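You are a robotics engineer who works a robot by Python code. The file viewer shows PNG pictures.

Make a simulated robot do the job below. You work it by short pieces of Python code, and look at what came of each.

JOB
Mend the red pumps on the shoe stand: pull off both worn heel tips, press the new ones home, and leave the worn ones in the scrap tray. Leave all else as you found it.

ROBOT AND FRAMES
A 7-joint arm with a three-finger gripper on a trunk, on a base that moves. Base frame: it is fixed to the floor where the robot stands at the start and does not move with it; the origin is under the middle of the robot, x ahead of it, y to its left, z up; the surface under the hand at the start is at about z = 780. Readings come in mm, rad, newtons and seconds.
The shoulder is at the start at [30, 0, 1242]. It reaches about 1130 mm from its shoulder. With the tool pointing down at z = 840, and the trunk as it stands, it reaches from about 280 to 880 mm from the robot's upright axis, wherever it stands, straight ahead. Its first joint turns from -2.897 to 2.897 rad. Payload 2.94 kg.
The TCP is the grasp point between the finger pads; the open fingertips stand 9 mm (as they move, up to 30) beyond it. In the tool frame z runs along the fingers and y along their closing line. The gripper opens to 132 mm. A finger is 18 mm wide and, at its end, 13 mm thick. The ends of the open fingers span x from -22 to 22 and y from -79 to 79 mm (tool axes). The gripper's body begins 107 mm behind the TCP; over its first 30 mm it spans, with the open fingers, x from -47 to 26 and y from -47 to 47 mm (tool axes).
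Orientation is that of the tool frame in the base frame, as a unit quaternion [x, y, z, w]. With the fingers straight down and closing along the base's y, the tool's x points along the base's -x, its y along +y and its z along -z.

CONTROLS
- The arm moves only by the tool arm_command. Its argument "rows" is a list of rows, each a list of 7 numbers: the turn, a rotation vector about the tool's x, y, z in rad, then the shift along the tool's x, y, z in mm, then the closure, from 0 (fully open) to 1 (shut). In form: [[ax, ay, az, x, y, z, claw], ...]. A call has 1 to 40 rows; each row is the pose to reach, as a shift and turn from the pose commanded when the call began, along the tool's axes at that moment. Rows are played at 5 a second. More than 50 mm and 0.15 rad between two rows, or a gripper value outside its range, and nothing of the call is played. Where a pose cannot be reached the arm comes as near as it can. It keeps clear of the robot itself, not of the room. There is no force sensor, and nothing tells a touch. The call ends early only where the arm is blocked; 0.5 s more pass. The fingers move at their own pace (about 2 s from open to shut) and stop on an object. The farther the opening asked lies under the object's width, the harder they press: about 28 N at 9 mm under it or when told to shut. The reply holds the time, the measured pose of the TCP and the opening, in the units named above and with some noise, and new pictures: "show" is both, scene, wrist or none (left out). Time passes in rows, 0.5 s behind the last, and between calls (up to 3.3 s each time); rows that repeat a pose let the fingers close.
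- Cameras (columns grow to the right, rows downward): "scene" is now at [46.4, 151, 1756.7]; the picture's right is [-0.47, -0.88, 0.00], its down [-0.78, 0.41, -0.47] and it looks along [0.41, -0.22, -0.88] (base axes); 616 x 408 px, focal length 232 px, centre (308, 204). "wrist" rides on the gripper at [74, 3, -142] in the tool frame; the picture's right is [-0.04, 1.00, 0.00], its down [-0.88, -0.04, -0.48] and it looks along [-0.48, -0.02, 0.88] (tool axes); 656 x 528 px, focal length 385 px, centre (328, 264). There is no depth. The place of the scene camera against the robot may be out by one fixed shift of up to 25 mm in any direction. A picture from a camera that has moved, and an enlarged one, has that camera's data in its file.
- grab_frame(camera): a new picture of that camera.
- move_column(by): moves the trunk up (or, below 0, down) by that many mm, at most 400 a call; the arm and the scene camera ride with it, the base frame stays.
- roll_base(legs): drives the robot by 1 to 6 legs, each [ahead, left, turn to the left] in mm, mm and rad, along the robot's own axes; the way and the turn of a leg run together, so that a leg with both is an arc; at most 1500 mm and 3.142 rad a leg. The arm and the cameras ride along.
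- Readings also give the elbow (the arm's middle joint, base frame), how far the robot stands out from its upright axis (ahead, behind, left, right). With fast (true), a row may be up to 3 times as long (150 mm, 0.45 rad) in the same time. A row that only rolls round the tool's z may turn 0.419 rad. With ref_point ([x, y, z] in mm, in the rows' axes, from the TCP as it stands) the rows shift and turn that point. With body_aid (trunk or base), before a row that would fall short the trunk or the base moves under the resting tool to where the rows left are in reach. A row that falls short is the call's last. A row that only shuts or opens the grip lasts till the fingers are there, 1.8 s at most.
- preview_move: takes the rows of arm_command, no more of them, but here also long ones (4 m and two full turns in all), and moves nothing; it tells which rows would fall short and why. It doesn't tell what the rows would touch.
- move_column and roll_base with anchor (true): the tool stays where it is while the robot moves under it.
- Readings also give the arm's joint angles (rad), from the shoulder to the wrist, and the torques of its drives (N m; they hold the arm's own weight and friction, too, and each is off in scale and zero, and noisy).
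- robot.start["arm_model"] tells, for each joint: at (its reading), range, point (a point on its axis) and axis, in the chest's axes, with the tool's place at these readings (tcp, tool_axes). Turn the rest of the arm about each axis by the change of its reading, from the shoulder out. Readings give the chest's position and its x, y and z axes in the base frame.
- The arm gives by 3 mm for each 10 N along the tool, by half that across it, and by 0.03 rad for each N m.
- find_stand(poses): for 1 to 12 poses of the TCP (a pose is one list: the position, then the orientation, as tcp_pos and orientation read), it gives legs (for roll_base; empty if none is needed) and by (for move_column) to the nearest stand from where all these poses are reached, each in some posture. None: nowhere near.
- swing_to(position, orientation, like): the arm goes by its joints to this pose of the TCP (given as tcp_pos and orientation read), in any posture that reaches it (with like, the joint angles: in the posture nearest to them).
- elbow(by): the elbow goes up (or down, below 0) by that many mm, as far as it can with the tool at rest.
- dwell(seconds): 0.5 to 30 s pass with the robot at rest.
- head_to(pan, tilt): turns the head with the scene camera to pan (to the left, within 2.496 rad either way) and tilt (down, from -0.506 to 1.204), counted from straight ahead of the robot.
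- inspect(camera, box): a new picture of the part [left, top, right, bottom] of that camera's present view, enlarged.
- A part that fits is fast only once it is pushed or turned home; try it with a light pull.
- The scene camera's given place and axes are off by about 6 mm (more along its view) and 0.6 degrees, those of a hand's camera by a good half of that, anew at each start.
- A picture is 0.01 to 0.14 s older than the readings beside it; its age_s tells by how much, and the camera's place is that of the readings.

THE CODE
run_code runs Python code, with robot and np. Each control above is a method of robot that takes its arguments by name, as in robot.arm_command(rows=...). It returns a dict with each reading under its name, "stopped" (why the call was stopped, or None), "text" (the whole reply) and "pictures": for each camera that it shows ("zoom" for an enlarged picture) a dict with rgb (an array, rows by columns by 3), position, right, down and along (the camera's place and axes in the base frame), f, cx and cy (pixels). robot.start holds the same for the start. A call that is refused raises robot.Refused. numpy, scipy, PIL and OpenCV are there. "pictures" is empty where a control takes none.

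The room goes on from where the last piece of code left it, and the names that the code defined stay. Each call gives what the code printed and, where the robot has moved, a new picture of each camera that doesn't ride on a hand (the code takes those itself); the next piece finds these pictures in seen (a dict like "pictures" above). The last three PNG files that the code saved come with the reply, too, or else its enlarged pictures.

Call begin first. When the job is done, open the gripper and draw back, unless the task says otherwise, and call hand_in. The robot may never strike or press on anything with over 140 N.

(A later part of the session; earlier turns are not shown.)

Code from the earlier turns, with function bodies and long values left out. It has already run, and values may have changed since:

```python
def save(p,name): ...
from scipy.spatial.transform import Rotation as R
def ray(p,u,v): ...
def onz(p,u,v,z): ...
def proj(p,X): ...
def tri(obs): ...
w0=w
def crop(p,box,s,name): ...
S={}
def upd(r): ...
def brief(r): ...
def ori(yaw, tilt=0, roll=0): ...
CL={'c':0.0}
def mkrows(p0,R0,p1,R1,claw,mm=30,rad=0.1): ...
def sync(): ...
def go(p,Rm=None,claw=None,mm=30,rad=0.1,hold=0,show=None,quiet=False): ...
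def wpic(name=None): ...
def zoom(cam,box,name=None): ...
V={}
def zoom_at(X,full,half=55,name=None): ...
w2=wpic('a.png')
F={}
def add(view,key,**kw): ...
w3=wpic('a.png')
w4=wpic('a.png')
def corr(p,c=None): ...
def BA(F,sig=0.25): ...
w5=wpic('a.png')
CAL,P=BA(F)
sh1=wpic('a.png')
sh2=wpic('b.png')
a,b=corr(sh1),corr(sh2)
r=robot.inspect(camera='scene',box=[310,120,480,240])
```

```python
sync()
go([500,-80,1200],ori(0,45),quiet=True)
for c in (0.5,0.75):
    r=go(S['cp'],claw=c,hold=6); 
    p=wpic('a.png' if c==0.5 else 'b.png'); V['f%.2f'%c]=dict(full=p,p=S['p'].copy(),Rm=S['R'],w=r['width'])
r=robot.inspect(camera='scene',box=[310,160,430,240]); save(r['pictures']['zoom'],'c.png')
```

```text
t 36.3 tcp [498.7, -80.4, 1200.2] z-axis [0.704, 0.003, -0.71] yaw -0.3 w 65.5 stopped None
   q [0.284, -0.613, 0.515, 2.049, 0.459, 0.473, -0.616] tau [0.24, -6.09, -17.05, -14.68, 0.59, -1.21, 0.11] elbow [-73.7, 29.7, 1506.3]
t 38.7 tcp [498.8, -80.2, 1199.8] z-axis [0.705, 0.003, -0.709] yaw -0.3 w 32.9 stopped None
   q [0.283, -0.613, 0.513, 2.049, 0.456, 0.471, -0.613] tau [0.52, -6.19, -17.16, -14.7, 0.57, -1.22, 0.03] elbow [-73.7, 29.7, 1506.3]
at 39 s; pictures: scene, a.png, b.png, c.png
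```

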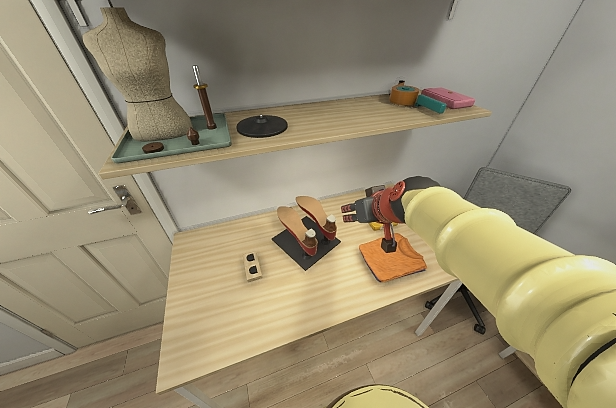

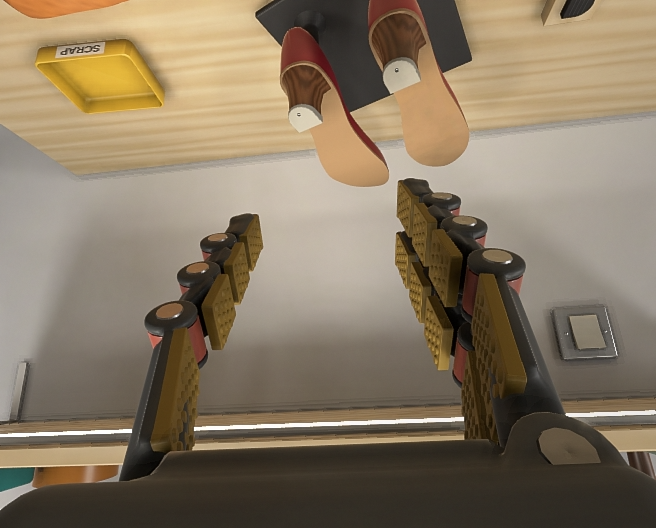

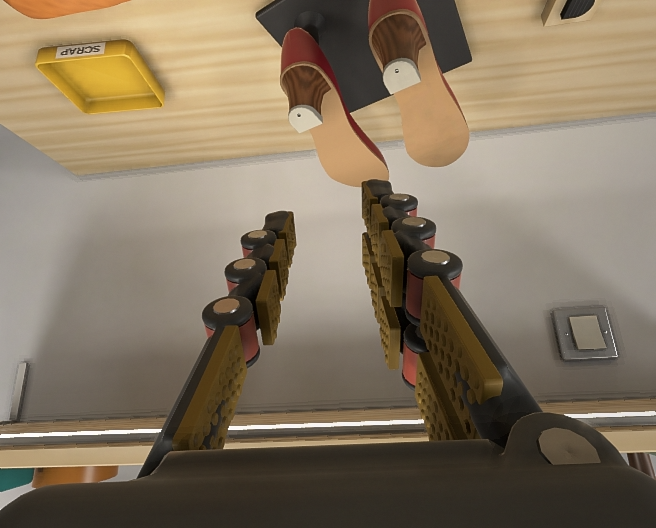

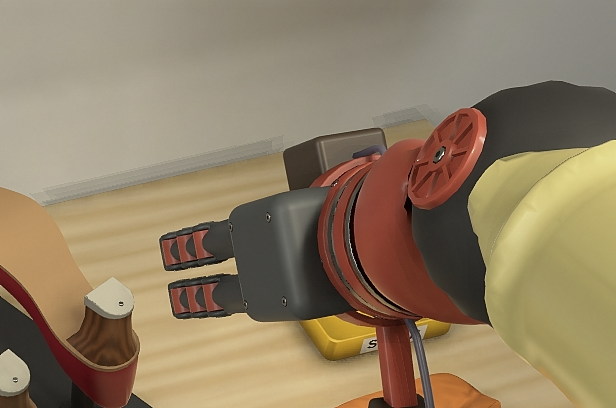

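```python
def totool(p,tp,tR):
    q=corr(p); q=dict(q)
    q['position']=tR.inv().apply(q['position']-tp)
    for k in('right','down','along'): q[k]=tR.inv().apply(q[k])
    return q
def onax(p,u,v,ax,val):
    o,d=ray(p,u,v); return o+d*(val-o[ax])/d[ax]
zf=zoom('wrist',[240,165,420,310],'a.png'); ZF=totool(zf,S['p'],S['R']); print(ZF['position'],ZF['along'],ZF['right'])
zf1=zoom('wrist',[325,170,435,258],'b.png'); ZF1=totool(zf1,S['p'],S['R'])
zf2=zoom('wrist',[230,195,340,283],'c.png'); ZF2=totool(zf2,S['p'],S['R'])
```

```text
[  73.59    2.04 -146.01] [-0.47 -0.02  0.88] [-0.05  1.   -0.01]
at 39 s; pictures: a.png, b.png, c.png
```

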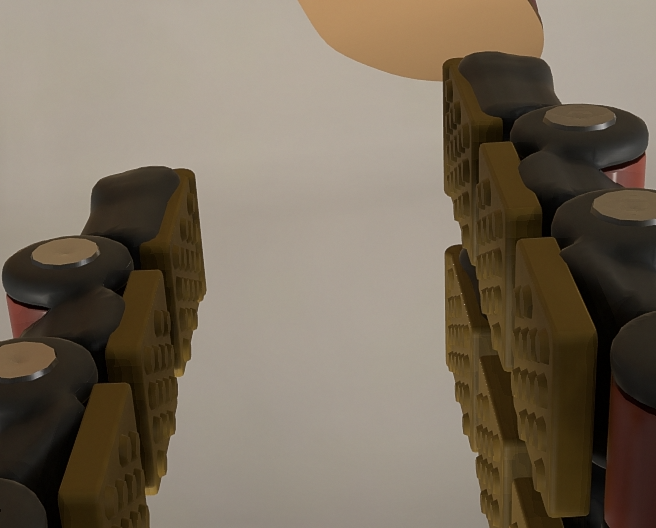

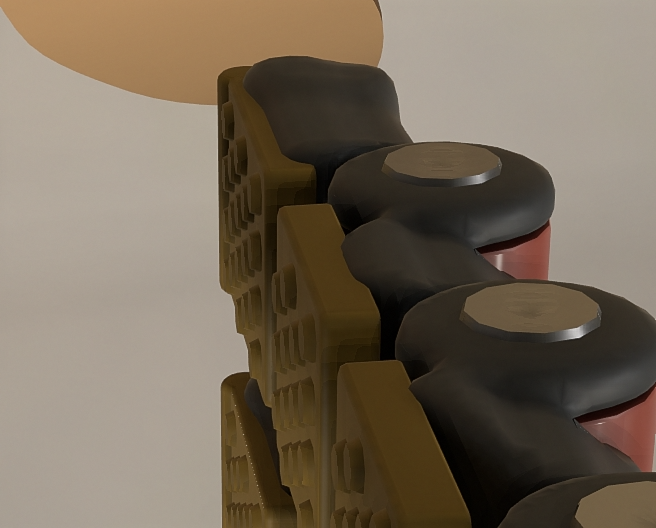

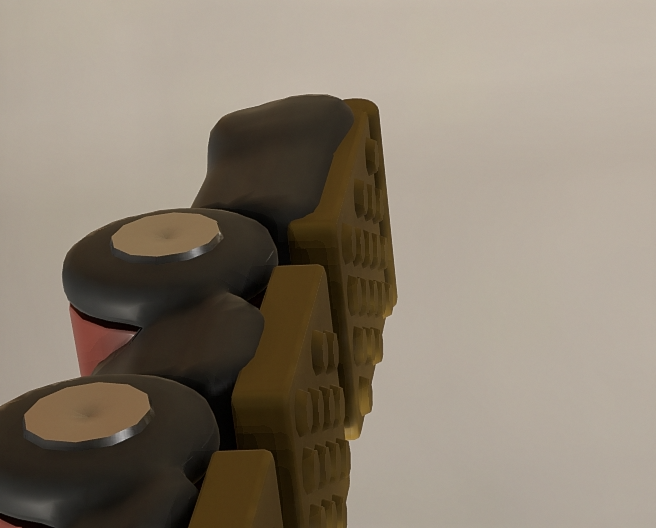

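```python
for n,(u,v),x,y in [('f1 tip +x',(444,60),21,16.5),('f1 tip -x',(444,192),5,16.5),('f2 tip +x',(446,249),-5,16.5),('f2 tip -x',(446,365),-21,16.5),('th tip +x',(194,170),8,-16.5),('th tip -x',(205,292),-8,-16.5),('th base +x',(166,250),8,-16.5),('f1 base +x',(473,122),21,16.5)]:
    print(n,'by x',onax(ZF,u,v,0,x),'by y',onax(ZF,u,v,1,y))
f5=totool(V['f0.50']['full'],V['f0.50']['p'],V['f0.50']['Rm']); f0=totool(w4,V[4]['p'],V[4]['Rm'])
for n,pp,(u,v),x,y in [('65 f1',f5,(398,181),21,32.7),('65 th',f5,(259,215),8,-32.7),('65 th-',f5,(262,248),-8,-32.7),('open f1',f0,(486,190),21,66),('open th',f0,(177,236),8,-66),('open th-',f0,(185,268),-8,-66)]:
    print(n,'by x',onax(pp,u,v,0,x),'by y',onax(pp,u,v,1,y))
```

```text
f1 tip +x by x [21.   16.49 32.33] by y [20.97 16.5  32.42]
f1 tip -x by x [ 5.   15.95 26.68] by y [ 2.28 16.5  33.53]
f2 tip +x by x [-5.   16.51 30.78] by y [-4.93 16.5  30.63]
f2 tip -x by x [-21.    16.12  26.89] by y [-23.56  16.5   31.57]
th tip +x by x [  8.   -17.03  31.1 ] by y [  9.83 -16.5   26.16]
th tip -x by x [ -8.   -16.64  26.78] by y [ -7.39 -16.5   25.48]
th base +x by x [  8.   -18.36   4.85] by y [ 13.99 -16.5   -8.91]
f1 base +x by x [21.   17.74  7.41] by y [25.14 16.5  -4.67]
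65 f1 by x [21.   33.15 29.94] by y [21.76 32.7  27.41]
65 th by x [  8.   -33.26  28.49] by y [  9.05 -32.7   25.7 ]
65 th- by x [ -8.   -33.39  25.11] by y [ -6.41 -32.7   21.79]
open f1 by x [21.   64.84  6.32] by y [20.05 66.    9.16]
open th by x [  8.   -64.02   2.46] by y [  6.09 -66.     6.9 ]
open th- by x [ -8.   -64.52   3.53] by y [ -9.77 -66.     6.85]
at 39 s; pictures: none, as the robot has not moved
```

```python
FT=29.0
def G2T(G,Rm): return np.array(G,float)-Rm.apply([0,0,FT])
def curG(): return S['p']+S['R'].apply([0,0,FT])
def clear(p=None,Rm=None):
    p=S['p'] if p is None else p; Rm=S['R'] if Rm is None else Rm
    W=p-Rm.apply([0,0,268]); ex=722-0.089*(W[1]+89)
    dx=max(ex-W[0],0); dz=max(1301-W[2],0); d1=np.hypot(dx,dz)
    d2=np.hypot(max(ex+24-W[0],0),max(1293-W[2],0))
    return round(min(d1,d2)-45,1)
def servo(p,Rm,n=4,tol=0.35,rtol=0.003,mm=30,rad=0.1,verbose=True):
    assert clear(np.array(p,float),Rm)>8, clear(np.array(p,float),Rm)
    for i in range(n):
        e=np.array(p)-S['p']; er=(Rm*S['R'].inv()).as_rotvec()
        if np.linalg.norm(e)<tol and np.linalg.norm(er)<rtol: break
        sync(); r=go(p,Rm,mm=mm,rad=rad,hold=1,quiet=True)
        if r['stopped']: break
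    e=np.array(p)-S['p']; er=(Rm*S['R'].inv()).as_rotvec()
    if verbose: print('servo',i,'err',e,'mrad',er*1000,'G',curG(),'clear',clear(),'w',S['r']['width'],'tau',S['r']['joint torques'])
YS=29.4
ax=np.array([np.cos(np.radians(YS)),np.sin(np.radians(YS)),0]); lat=np.array([-ax[1],ax[0],0]); UP=np.array([0,0,1.])
EL=(P['La']+P['Lb'])/2; ER=(P['Ra']+P['Rb'])/2; print(EL,ER)
GL=EL-8.0*ax; GL[2]=951.7; GR=ER-8.0*ax; GR[2]=952
sync(); Rw=ori(YS,10)
go([570,-50,1070],ori(20,15),claw=0.6,quiet=True)
servo(G2T(GL+UP*30,Rw),Rw)
w6=wpic('a.png'); V[6]=dict(full=w6,L=zoom_at(GL,corr(w6),half=85,name='b.png'),p=S['p'].copy(),Rm=S['R'])
print([ (k,proj(corr(V[6]['L']),P[k])) for k in ('Ln','La','Lb')])
```

```text
[680.59   6.08 959.95] [738.65 -97.49 960.54]
servo 3 err [ 0.13 -1.92  0.56] mrad [3.61 2.31 2.12] G [673.56   3.96 981.14] clear 47.1 w 52.8 tau [0.08, -25.8, -23.51, -12.22, 0.28, -0.11, 0.02]
[('Ln', array([323.6 , 175.35])), ('La', array([214.88, 348.11])), ('Lb', array([448.57, 336.38]))]
at 44 s; pictures: scene, a.png, b.png
```

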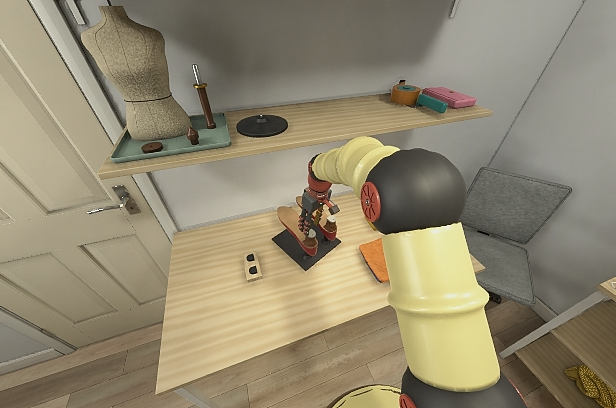

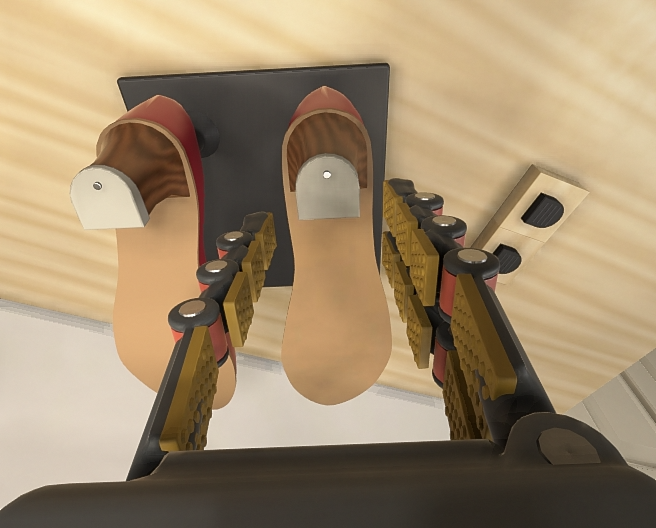

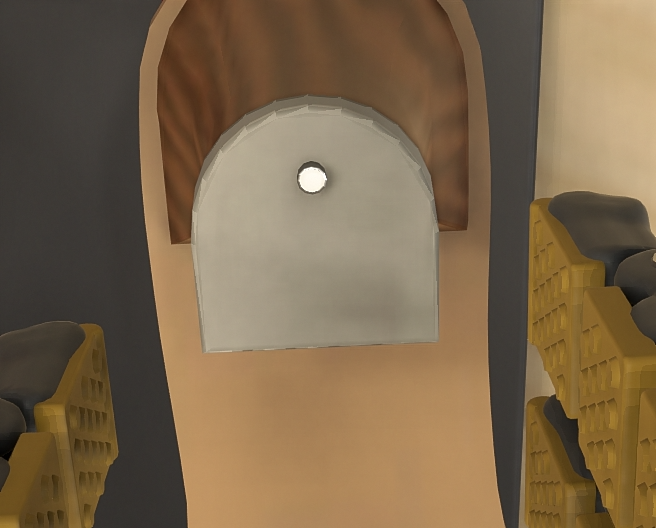

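```python
import cv2
def nail(p,guess,rad=30):
    im=np.asarray(p['rgb']).astype(float).min(2); u,v=[int(round(g)) for g in guess]
    sub=im[v-rad:v+rad,u-rad:u+rad]; m=sub>235
    ys,xs=np.nonzero(m); return np.array([xs.mean()+u-rad+.5,ys.mean()+v-rad+.5]),m.sum()
box=None
u,v=proj(corr(w6),GL); box=[u-85,v-68,u+85,v+68]
def probe(tag):
    z=zoom('wrist',box); n,c=nail(z,proj(corr(z),P['Ln'])+[-11,4],40)
    print(tag,'G',curG(),'seen nail world',onz(corr(z),*n,P['Ln'][2]),c,'q',S['r']['joint angles'])
upd(robot.dwell(seconds=0.5)); probe('rest')
upd(robot.dwell(seconds=1)); probe('rest')
for d in [-1,-1,-1,-1,1,1,1,1,1,-1]:
    upd(robot.arm_command(rows=[[0,0,0,0,d,0,CL['c']]]*2)); probe(d)
```

```text
code18:6: RuntimeWarning: Mean of empty slice.
  ys,xs=np.nonzero(m); return np.array([xs.mean()+u-rad+.5,ys.mean()+v-rad+.5]),m.sum()
numpy/_core/_methods.py:144: RuntimeWarning: invalid value encountered in scalar divide
  ret = ret.dtype.type(ret / rcount)
rest G [673.36   3.86 981.24] seen nail world [nan nan nan] 0 q [0.038, 0.209, 0.476, 1.443, 0.119, 0.859, -0.62]
rest G [673.36   3.86 981.24] seen nail world [659.84  -7.1  957.89] 154 q [0.038, 0.209, 0.476, 1.443, 0.119, 0.859, -0.62]
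-1 G [673.26   1.56 981.44] seen nail world [658.4   -5.49 957.89] 314 q [0.04, 0.209, 0.476, 1.445, 0.12, 0.859, -0.621]
-1 G [674.74   1.82 981.34] seen nail world [660.05  -6.02 957.89] 54 q [0.042, 0.211, 0.476, 1.442, 0.12, 0.86, -0.625]
-1 G [673.76  -0.24 981.94] seen nail world [658.76  -6.53 957.89] 168 q [0.044, 0.209, 0.476, 1.443, 0.12, 0.86, -0.627]
-1 G [674.09  -0.4  981.13] seen nail world [nan nan nan] 0 q [0.045, 0.211, 0.476, 1.442, 0.12, 0.86, -0.628]
1 G [675.06   0.06 981.34] seen nail world [nan nan nan] 0 q [0.044, 0.211, 0.476, 1.442, 0.12, 0.859, -0.627]
1 G [672.46   1.46 981.74] seen nail world [nan nan nan] 0 q [0.042, 0.209, 0.478, 1.445, 0.12, 0.857, -0.625]
1 G [672.36   1.46 982.14] seen nail world [nan nan nan] 0 q [0.042, 0.209, 0.478, 1.445, 0.12, 0.859, -0.625]
1 G [673.36   1.36 981.94] seen nail world [658.68  -6.79 957.89] 42 q [0.04, 0.209, 0.476, 1.443, 0.119, 0.859, -0.621]
1 G [672.06   4.06 982.94] seen nail world [nan nan nan] 0 q [0.038, 0.206, 0.478, 1.447, 0.119, 0.859, -0.62]
-1 G [672.64   2.92 981.94] seen nail world [nan nan nan] 0 q [0.04, 0.209, 0.476, 1.445, 0.12, 0.859, -0.621]
at 51 s; pictures: scene, 094_zoom.png, 096_zoom.png, 098_zoom.png
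```

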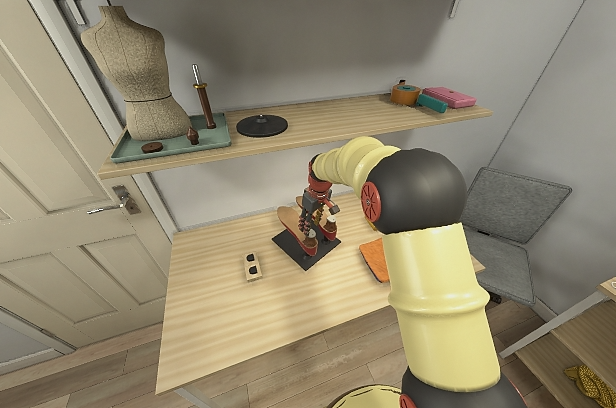

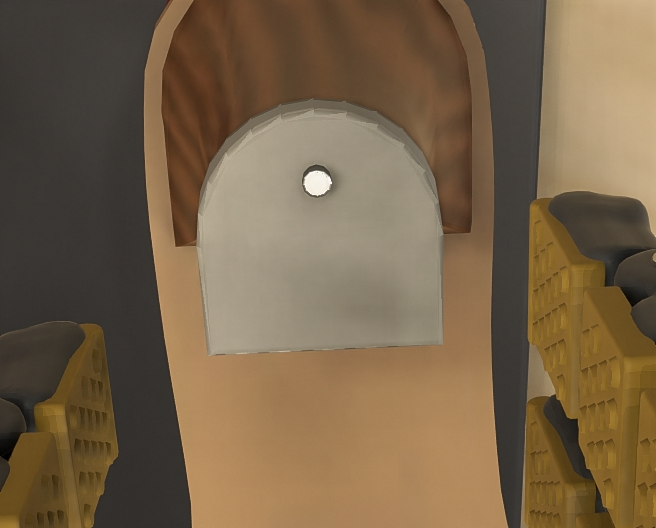

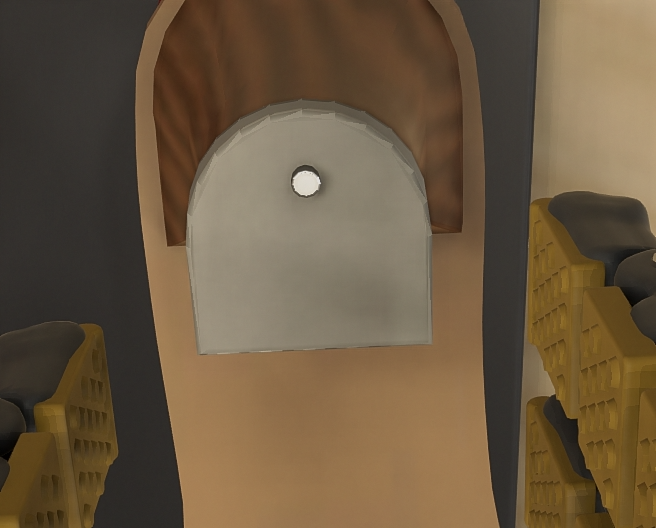

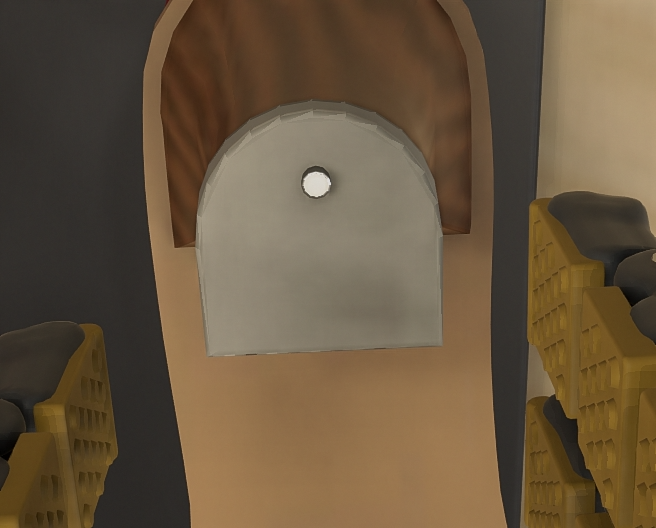

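```python
def rel(dw=(0,0,0),rv=(0,0,0),claw=None,mm=10,hold=1,quiet=True,show=None):
    # move by a world vector relative to the commanded pose (rotation about G)
    if claw is not None: CL['c']=claw
    R0=S['R']; d=R0.inv().apply(np.array(dw,float)); rt=R0.inv().apply(np.array(rv,float))
    g=np.array([0,0,FT]); d=d+g-R.from_rotvec(rt).apply(g)
    n=int(max(1,np.ceil(np.linalg.norm(d)/mm),np.ceil(np.linalg.norm(rt)/0.05)))
    rows=[[*(rt*k/n).tolist(),*(d*k/n).tolist(),float(CL['c'])] for k in range(1,n+1)]; rows+=[rows[-1]]*hold
    assert clear(S['p']+np.array(dw),S['R'])>8
    r=upd(robot.arm_command(rows=rows)); sync()
    if r['stopped'] or 'short' in r['text']: print('!!',r['text'])
    print('G',curG(),'w',r['width'],'tau',r['joint torques'],'clear',clear())
    return r
def sl(v): return np.array([v@ax,v@lat,v[2]])
z=zoom('wrist',box); zc=corr(z)
a_=onz(zc,207,356,960); b_=onz(zc,442,345,960); print(a_,b_,np.linalg.norm(a_-b_),np.degrees(np.arctan2(*(b_-a_)[[1,0]]))-90)
tgt=(a_+b_)/2-8*ax; tgt[2]=951.7+12
print('move',sl(tgt-curG()))
rel(tgt-curG(),mm=6)
z=zoom_at(curG()-UP*5,corr(wpic('a.png')),half=85,name='b.png'); zc=corr(z)
print([(k,proj(zc,P[k])) for k in ('Ln','La','Lb')])
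r=robot.inspect(camera='scene',box=[280,195,350,265]); save(r['pictures']['zoom'],'c.png')
```

```text
[689.99  -7.56 960.  ] [673.55  21.49 960.  ] 33.382969165757586 29.50459349594233
move [  1.94  -0.95 -18.24]
G [675.79   3.   963.23] w 52.8 tau [0.67, -26.81, -24.02, -12.1, 0.24, -0.21, -0.02] clear 51.4
[('Ln', array([326.43, 129.67])), ('La', array([207.32, 313.37])), ('Lb', array([461.43, 301.04]))]
at 53 s; pictures: scene, a.png, b.png, c.png
```

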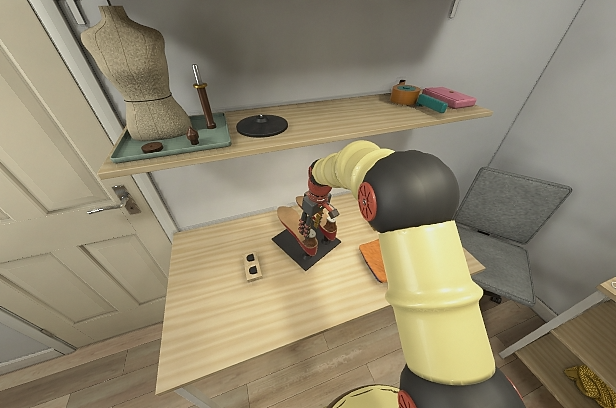

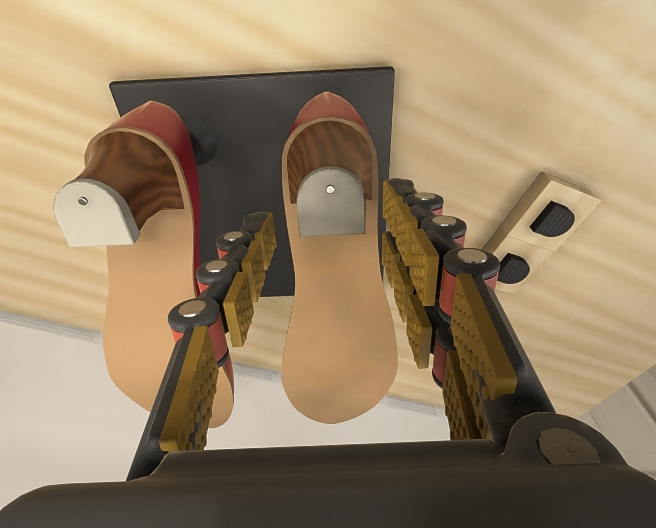

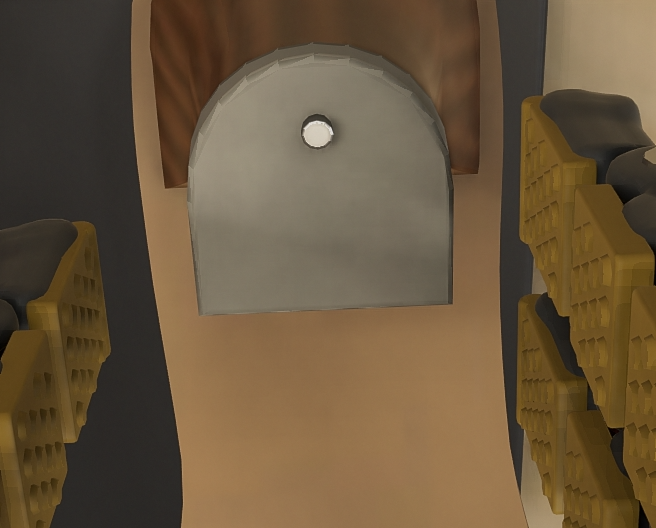

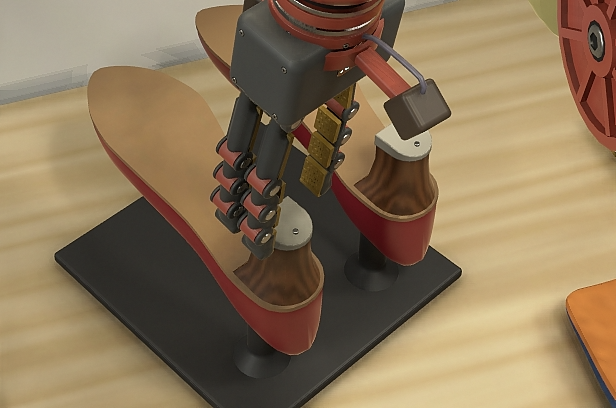

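```python
a_=onz(zc,199,315,960); b_=onz(zc,453,304,960); print(a_,b_,np.linalg.norm(a_-b_),np.degrees(np.arctan2(*(b_-a_)[[1,0]]))-90)
tgt=(a_+b_)/2-8*ax; tgt[2]=951.7
print('move',sl(tgt-curG()))
rel(tgt-curG(),mm=4)
rel(claw=0.70,hold=3)
z=zoom('wrist',[250,160,410,289],'b.png'); zc=corr(z)
print([(k,proj(zc,P[k])) for k in ('Ln','La','Lb')])
r=robot.inspect(camera='scene',box=[285,210,335,260]); save(r['pictures']['zoom'],'c.png')
```

```text
[689.52  -9.22 960.  ] [673.22  19.74 960.  ] 33.22898960598176 29.369813403358705
move [ -2.03  -0.77 -11.53]
G [673.26   1.46 951.94] w 52.8 tau [1.41, -26.51, -24.32, -12.31, 0.18, -0.05, -0.06] clear 60.0
G [673.36   1.16 952.34] w 39.6 tau [-0.38, -26.39, -23.99, -11.77, 0.18, -0.13, 0.08] clear 59.8
[('Ln', array([334.48, 175.18])), ('La', array([203.89, 372.92])), ('Lb', array([483.47, 359.8 ]))]
at 55 s; pictures: scene, b.png, c.png
```

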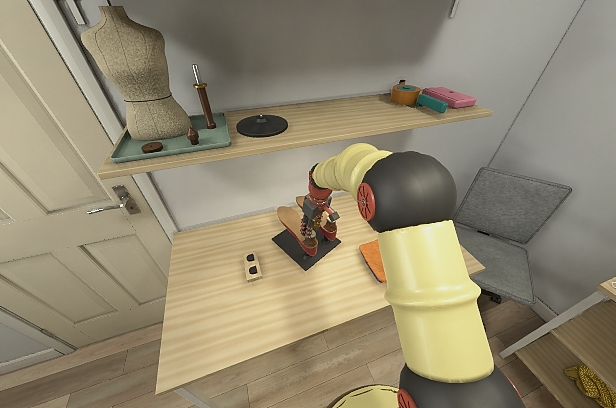

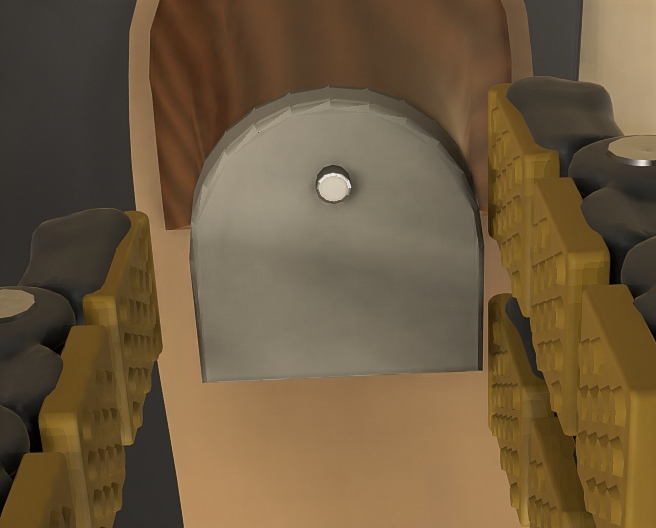

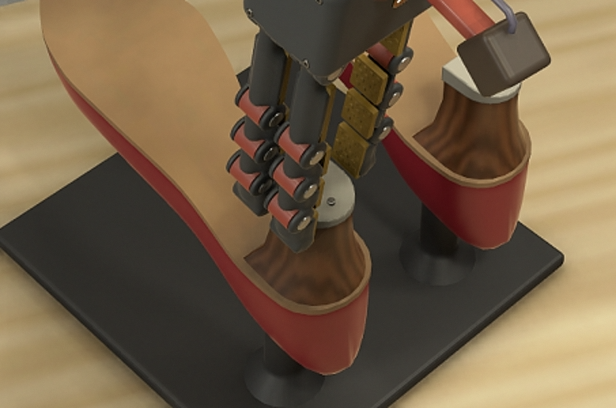

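```python
a_=onz(zc,203,383,960); b_=onz(zc,482,371,960); print(a_,b_,np.linalg.norm(a_-b_))
tgt=(a_+b_)/2-8*ax; tgt[2]=951.7; print(sl(tgt-curG()))
rel(1.3*lat+1.2*ax-0.4*UP)
z=zoom('wrist',[250,160,410,289],'a.png')
rel(claw=0.84,hold=6)
z=zoom('wrist',[250,160,410,289],'b.png'); zc=corr(z)
r=robot.inspect(camera='scene',box=[285,210,335,260]); save(r['pictures']['zoom'],'c.png')
```

```text
[690.21  -7.84 960.  ] [673.83  21.17 960.  ] 33.30740621127472
[ 2.25  0.54 -0.64]
G [675.16   3.46 951.14] w 39.6 tau [0.15, -26.96, -24.02, -12.63, 0.2, -0.18, 0.06] clear 58.7
G [673.94   3.85 951.37] w 34.2 tau [2.22, -27.03, -23.6, -12.01, -0.26, 0.01, 0.0] clear 59.8
at 58 s; pictures: scene, a.png, b.png, c.png
```

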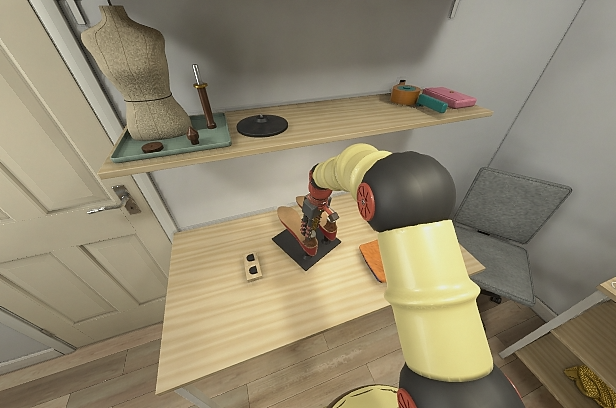

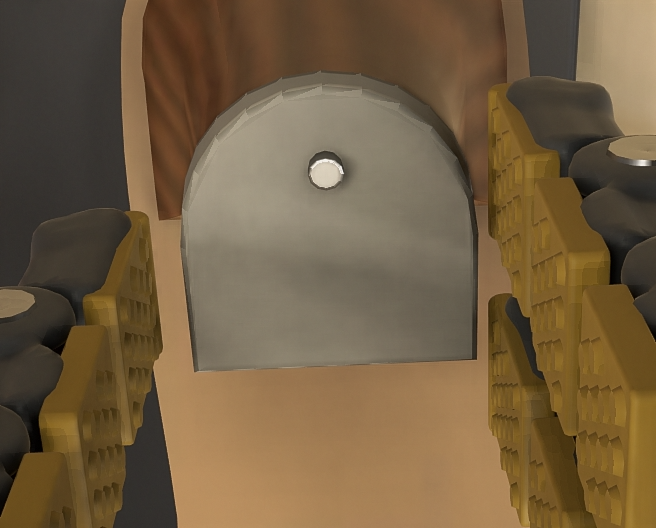

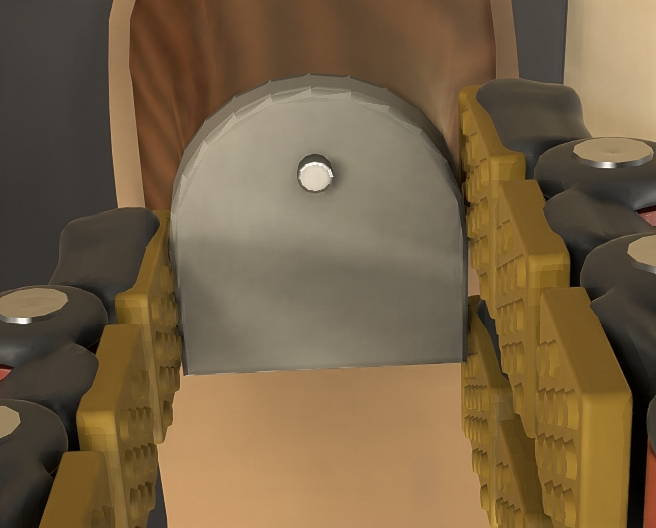

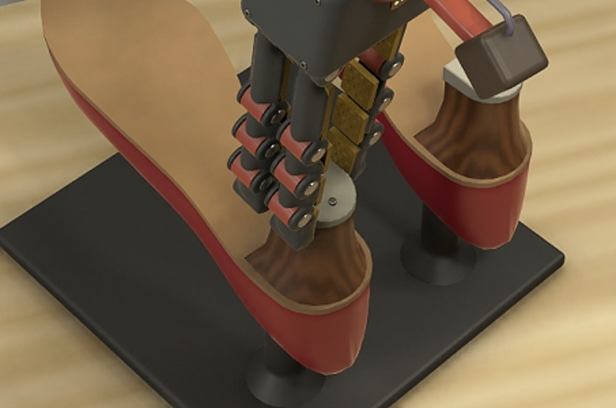

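```python
for i in range(3):
    rel(3*UP,mm=1.5)
z=zoom('wrist',[250,130,410,289],'b.png')
r=robot.inspect(camera='scene',box=[285,210,335,260]); save(r['pictures']['zoom'],'c.png')
```

```text
G [673.94   3.85 951.37] w 34.2 tau [1.66, -29.34, -26.01, -12.5, -0.3, 0.2, 0.15] clear 59.8
G [673.94   3.85 951.37] w 34.2 tau [1.42, -33.48, -28.81, -13.94, -0.02, 0.59, -0.01] clear 59.8
G [675.08   3.52 954.48] w 34.2 tau [1.66, -33.32, -29.44, -13.66, -0.01, 0.84, 0.08] clear 57.7
at 61 s; pictures: scene, b.png, c.png
```

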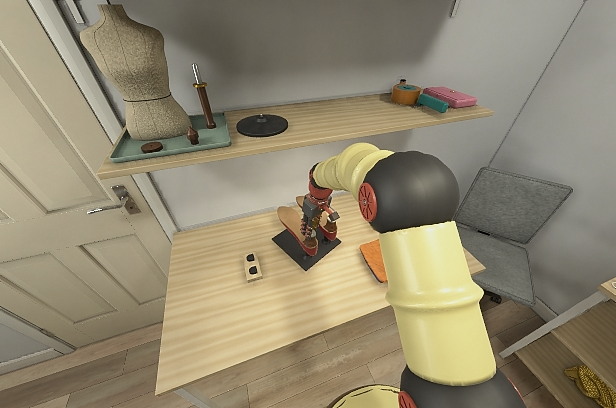

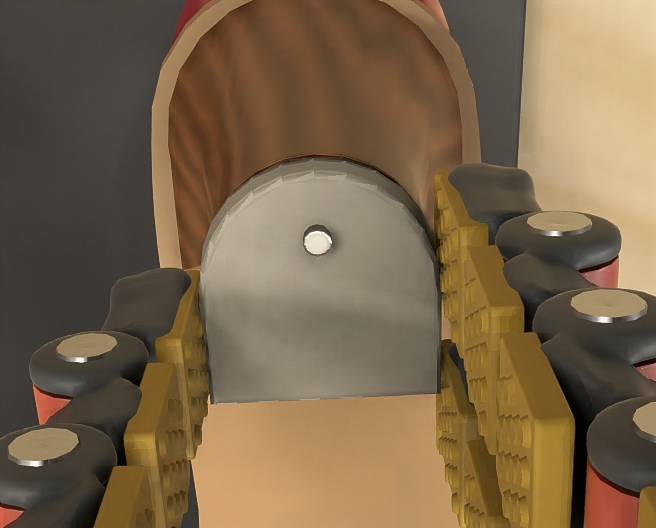

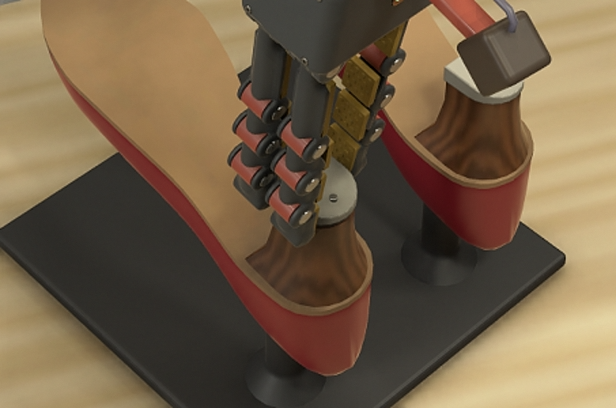

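```python
for i in range(5):
    rel(3*UP,mm=1.5)
z=zoom('wrist',[250,130,410,289],'b.png')
r=robot.inspect(camera='scene',box=[285,210,335,260]); save(r['pictures']['zoom'],'c.png')
```

```text
G [676.3    2.48 961.95] w 34.2 tau [-0.13, -27.2, -23.69, -12.02, 0.32, -0.2, 0.03] clear 52.0
G [675.     1.88 966.65] w 34.2 tau [0.12, -26.76, -23.84, -12.27, 0.14, -0.18, 0.08] clear 51.0
G [674.81   2.51 969.57] w 33.8 tau [0.05, -26.12, -24.92, -12.46, 0.2, -0.07, 0.05] clear 51.0
G [673.76   2.99 973.16] w 33.8 tau [0.73, -26.39, -23.2, -12.41, 0.25, -0.19, 0.05] clear 50.0
G [673.9    2.26 974.88] w 33.8 tau [0.77, -26.73, -23.89, -12.62, 0.28, -0.13, -0.05] clear 49.8
at 65 s; pictures: scene, b.png, c.png
```

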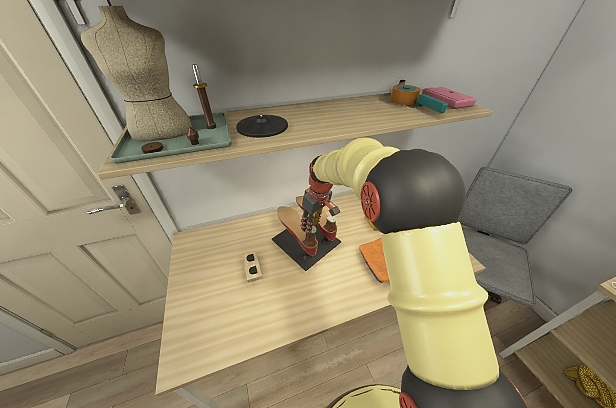

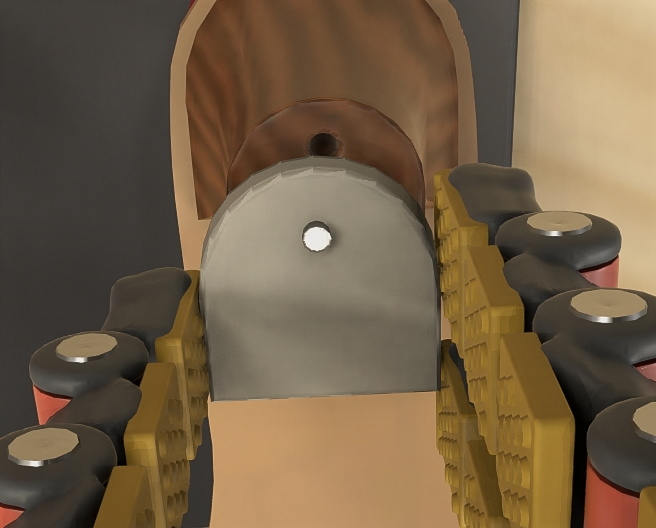

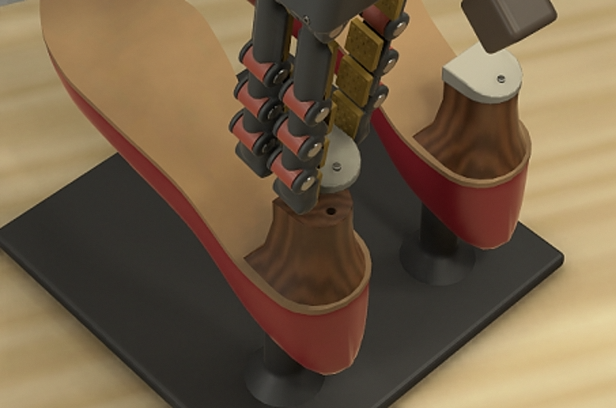

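```python
rel(25*UP,mm=6)
rel(12*ax,mm=6)
w7=wpic('a.png'); z7=zoom_at([668,0,950.7],corr(w7),name='b.png'); V[7]=dict(full=w7,L=z7,p=S['p'].copy(),Rm=S['R'])
r=robot.inspect(camera='scene',box=[285,200,335,250]); save(r['pictures']['zoom'],'c.png')
```

```text
G [ 675.88    2.64 1000.86] w 33.8 tau [0.35, -25.86, -23.66, -12.62, 0.28, -0.26, 0.01] clear 40.6
G [ 685.78    8.44 1001.26] w 33.8 tau [1.15, -27.29, -23.65, -12.19, 0.32, -0.22, -0.01] clear 30.2
at 68 s; pictures: scene, a.png, b.png, c.png
```

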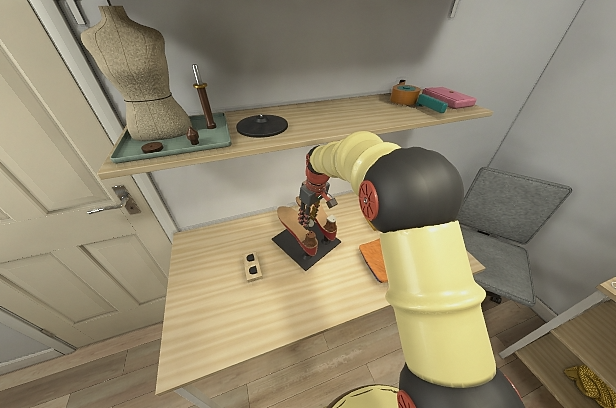

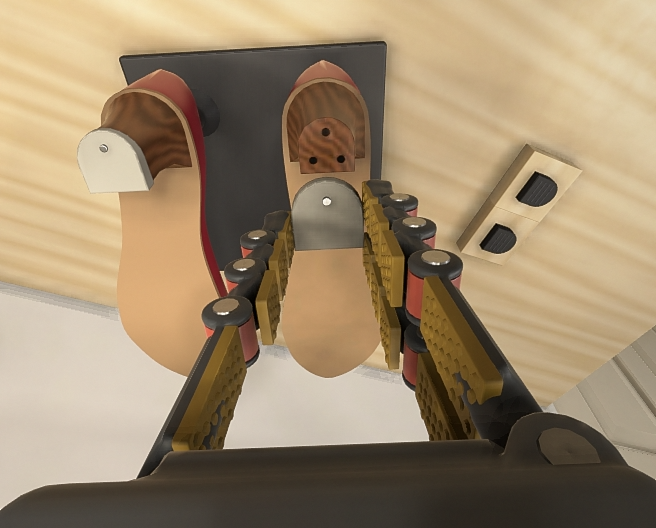

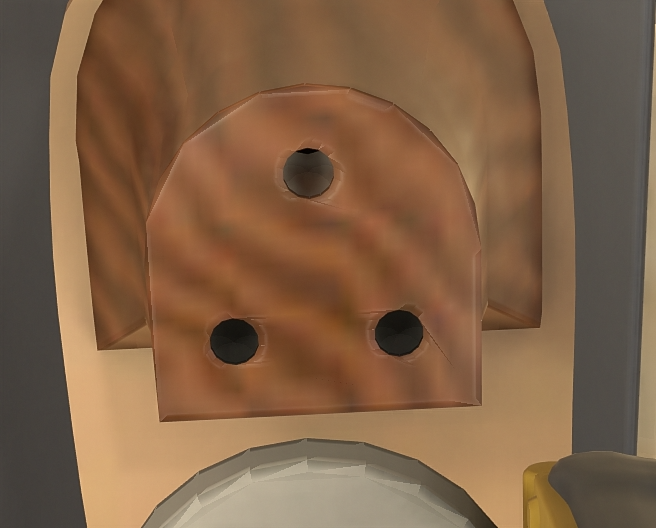

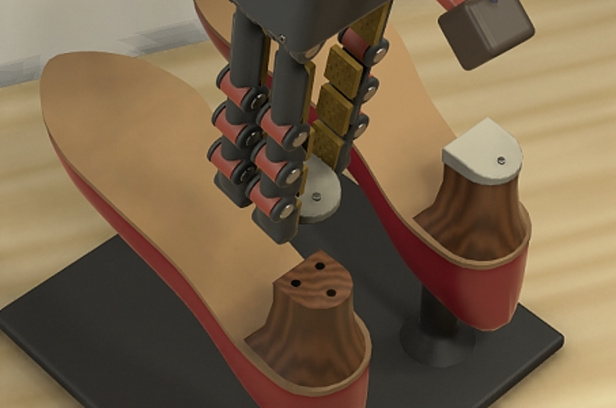

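```python
zc=corr(z7)
HL={k:onz(zc,*uv,950.7) for k,uv in dict(h0=(308.5,173),h1=(234.5,341.5),h2=(398.5,333),a=(160,421),b=(481,405),back=(305,85)).items()}
E=(HL['a']+HL['b'])/2
for k,v in HL.items(): print(k,v,sl(v-E))
sync()
go([580,-50,1070],ori(29,15),quiet=True)
go([500,-60,1230],ori(35,60),hold=1)
r=robot.grab_frame(camera='scene'); sc=r['pictures']['scene']
u,v=proj(sc,curG()); print(u,v)
r=robot.inspect(camera='scene',box=[int(u-45),int(v-35),int(u+55),int(v+35)]); save(r['pictures']['zoom'],'c.png')
```

```text
h0 [661.05  -5.59 950.7 ] [-23.75   0.04   0.  ]
h1 [678.8   -4.69 950.7 ] [-7.84 -7.89  0.  ]
h2 [671.04   9.05 950.7 ] [-7.86  7.89  0.  ]
a [689.51  -7.72 950.7 ] [ -0.   -15.79   0.  ]
b [674.01  19.8  950.7 ] [ 0.   15.79  0.  ]
back [654.09  -9.41 950.7 ] [-31.68   0.12   0.  ]
t 72.4 tcp [497.4, -59.6, 1228.2] z-axis [0.712, 0.491, -0.502] yaw 35.8 w 33.8 stopped None
   q [0.609, -0.545, 0.639, 1.934, 1.201, 1.054, -1.845] tau [0.62, -7.93, -18.23, -13.35, 1.89, 0.54, 0.06] elbow [-11.9, 28.2, 1506.8]
341.8744882900425 212.62663522058497
at 72 s; pictures: scene, c.png
```

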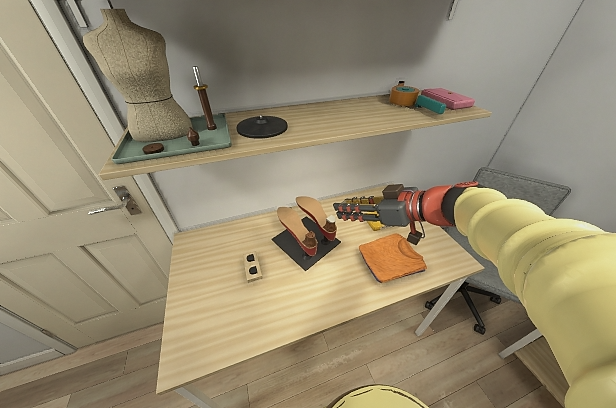

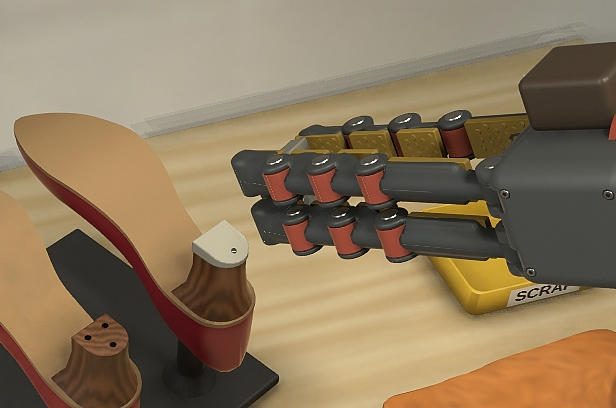

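```python
sync()
tp=np.array([470,-80,1290.]); tR=ori(88,85)
rows=mkrows(S['cp'],S['cR'],tp,tR,CL['c'],30,0.1)
pv=robot.preview_move(rows=rows); print(pv['text'])
```

```text
would fall short: row 11 (row 11: joint 6 at its end (1 is at the shoulder); short by 3.0 mm and 0.035 rad; the last pose is in reach with the trunk moved by 50.0 mm; with body_aid the robot looks for a place from which the rows are in reach)
at 72 s; pictures: scene
```

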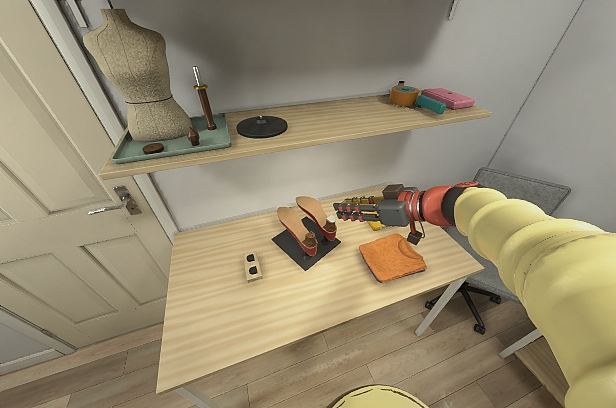

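```python
tp=np.array([480,-40,1290.]); tR=ori(74,85)
rows=mkrows(S['cp'],S['cR'],tp,tR,CL['c'],30,0.1)
pv=robot.preview_move(rows=rows); print(pv['text'])
if 'would fall short' not in pv['text']:
    go(tp,tR,hold=1)
    r=robot.grab_frame(camera='scene'); sc=r['pictures']['scene']
    u,v=proj(sc,curG()); print(u,v)
    r=robot.inspect(camera='scene',box=[int(u-40),int(v-28),int(u+40),int(v+28)]); zp=r['pictures']['zoom']; save(zp,'c.png'); print(zp['f'],np.linalg.norm(curG()-zp['position']))
```

```text
every row is in reach
t 75.5 tcp [480.4, -41.3, 1290.4] z-axis [0.272, 0.959, -0.077] yaw 75.4 w 33.8 stopped None
   q [0.67, -0.178, 0.681, 1.621, 1.288, 1.861, -2.185] tau [0.38, -16.73, -20.83, -11.08, 1.93, 1.44, 0.09] elbow [113.3, -63.8, 1494.9]
336.5762727509019 200.48201903248412
1694.0 572.7704286723567
at 75 s; pictures: scene, c.png
```

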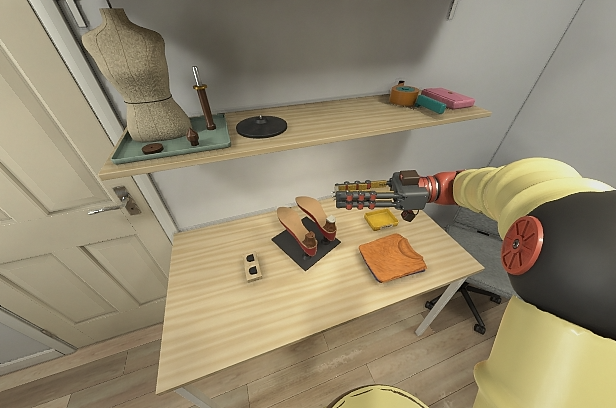

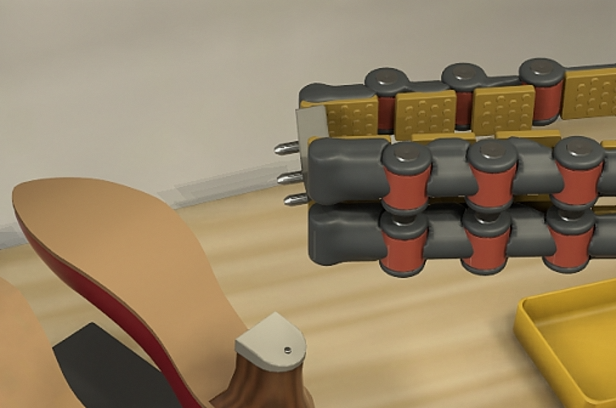

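```python
sync()
go([500,-60,1230],ori(35,60),quiet=True)
go([570,-200,1080],ori(5,20),quiet=True)
go([660,-330,980],ori(-10,15),hold=2)
t1=wpic('a.png')
go([720,-400,930],ori(-10,15),hold=2)
t2=wpic('b.png')
```

```text
t 84.3 tcp [659.8, -328.2, 982.1] z-axis [0.255, -0.046, -0.966] yaw -9.8 w 33.8 stopped None
   q [0.513, 0.361, 0.44, 1.34, 0.126, 0.749, -0.422] tau [0.39, -29.08, -24.99, -12.43, 0.2, -0.29, 0.09] elbow [263.5, -131.4, 1434.7]
t 86.0 tcp [721.9, -399.2, 931.5] z-axis [0.255, -0.046, -0.966] yaw -9.8 w 33.8 stopped None
   q [0.557, 0.642, 0.365, 1.073, 0.133, 0.815, -0.464] tau [0.56, -36.94, -26.54, -12.9, 0.4, -0.42, 0.03] elbow [322.2, -181.3, 1360.3]
at 86 s; pictures: scene, a.png, b.png
```

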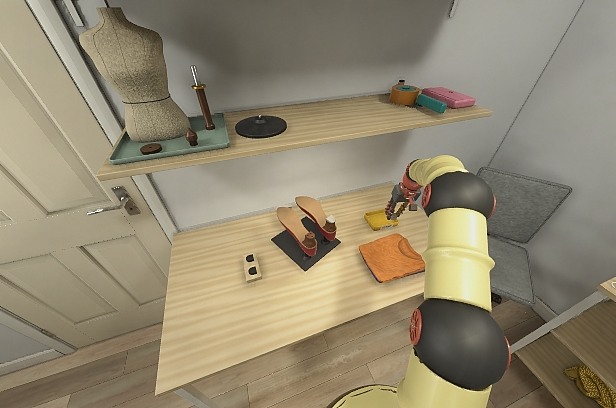

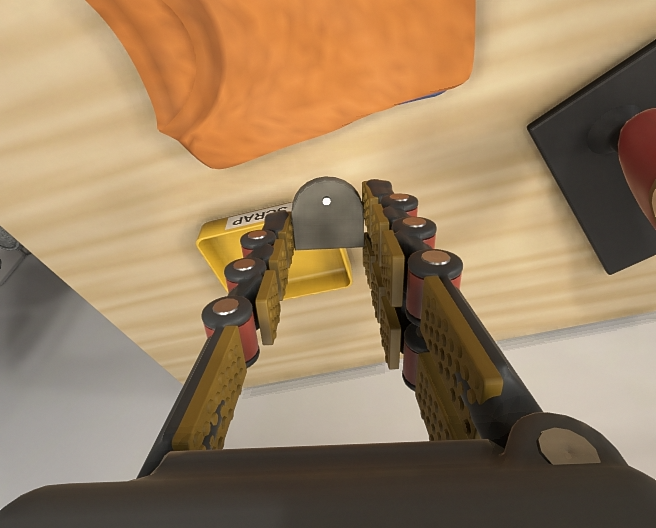

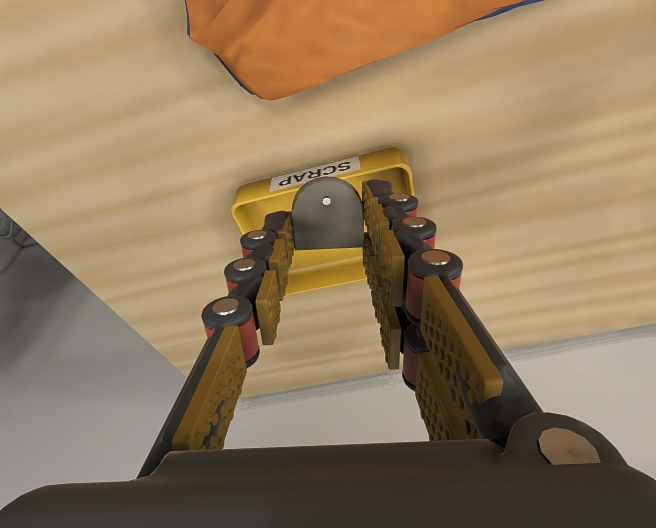

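```python
a,b,c=corr(t1),corr(t2),corr(w0); d=corr(V['f0.50']['full'])
print('label low-left',tri([(a,228,217),(b,271,178),(c,214,372)]))
print('label up-left',tri([(a,226,230),(b,270,192),(c,212,384)]))
print('near-left rim',tri([(a,197,243),(b,232,210),(c,189,391),(d,36,63)]))
print('far-right rim',tri([(a,350,286),(c,298,433),(d,164,106)]))
for h in (800,805):
    print(h,[onz(c,*uv,h) for uv in [(189,390),(205,440),(299,434),(293,380)]])
print('stand corner',tri([(a,528,127),(corr(w5),211,114),(corr(w3),240,175),(corr(w2),213,255)]))
```

```text
label low-left (array([ 767.08, -455.76,  776.18]), [array([ 0.2, -0.7]), array([0.5, 0.6]), array([-0.5,  0.2])])
label up-left (array([ 765.74, -452.89,  800.21]), [array([ 0.1, -0.9]), array([1.7, 0.8]), array([-1.1,  0.1])])
near-left rim (array([ 769.77, -483.98,  807.26]), [array([ 0.2, -0.9]), array([ 2. , -0.4]), array([-1.8,  0.1]), array([0.6, 0.7])])
far-right rim (array([ 864.93, -344.32,  808.08]), [array([ 1.2, -1.4]), array([-1.6,  2.2]), array([ 0.3, -1.1])])
800 [array([ 775.34, -485.02,  800.  ]), array([ 878.85, -483.47,  800.  ]), array([ 872.78, -341.69,  800.  ]), array([ 764.01, -340.9 ,  800.  ])]
805 [array([ 770.22, -482.32,  805.  ]), array([ 872.38, -480.8 ,  805.  ]), array([ 866.39, -340.86,  805.  ]), array([ 759.04, -340.08,  805.  ])]
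stand corner (array([ 730.82, -164.29,  786.88]), [array([1.8, 1.8]), array([ 1. , -1.2]), array([-0.7, -1.6]), array([-0.5, -0.4])])
at 86 s; pictures: none, as the robot has not moved
```

```python
Rt=ori(0,20); sync()
go(G2T([822,-434,850],Rt),Rt,quiet=True)
servo(G2T([822,-434,830],Rt),Rt,n=2,tol=1.5,rtol=0.01)
p=wpic('a.png')
rel(np.array([822,-434,799])-curG(),mm=6)
p=wpic('b.png')
```

```text
servo 1 err [-0.92 -0.1   2.05] mrad [-0.35 -3.31  1.97] G [ 822.83 -433.91  827.92] clear 148.5 w 33.8 tau [0.98, -40.84, -28.33, -13.31, 0.38, -0.39, -0.02]
G [ 821.93 -435.41  797.02] w 33.8 tau [0.82, -42.13, -28.01, -12.82, 0.48, -0.53, -0.01] clear 178.6
at 91 s; pictures: scene, a.png, b.png
```

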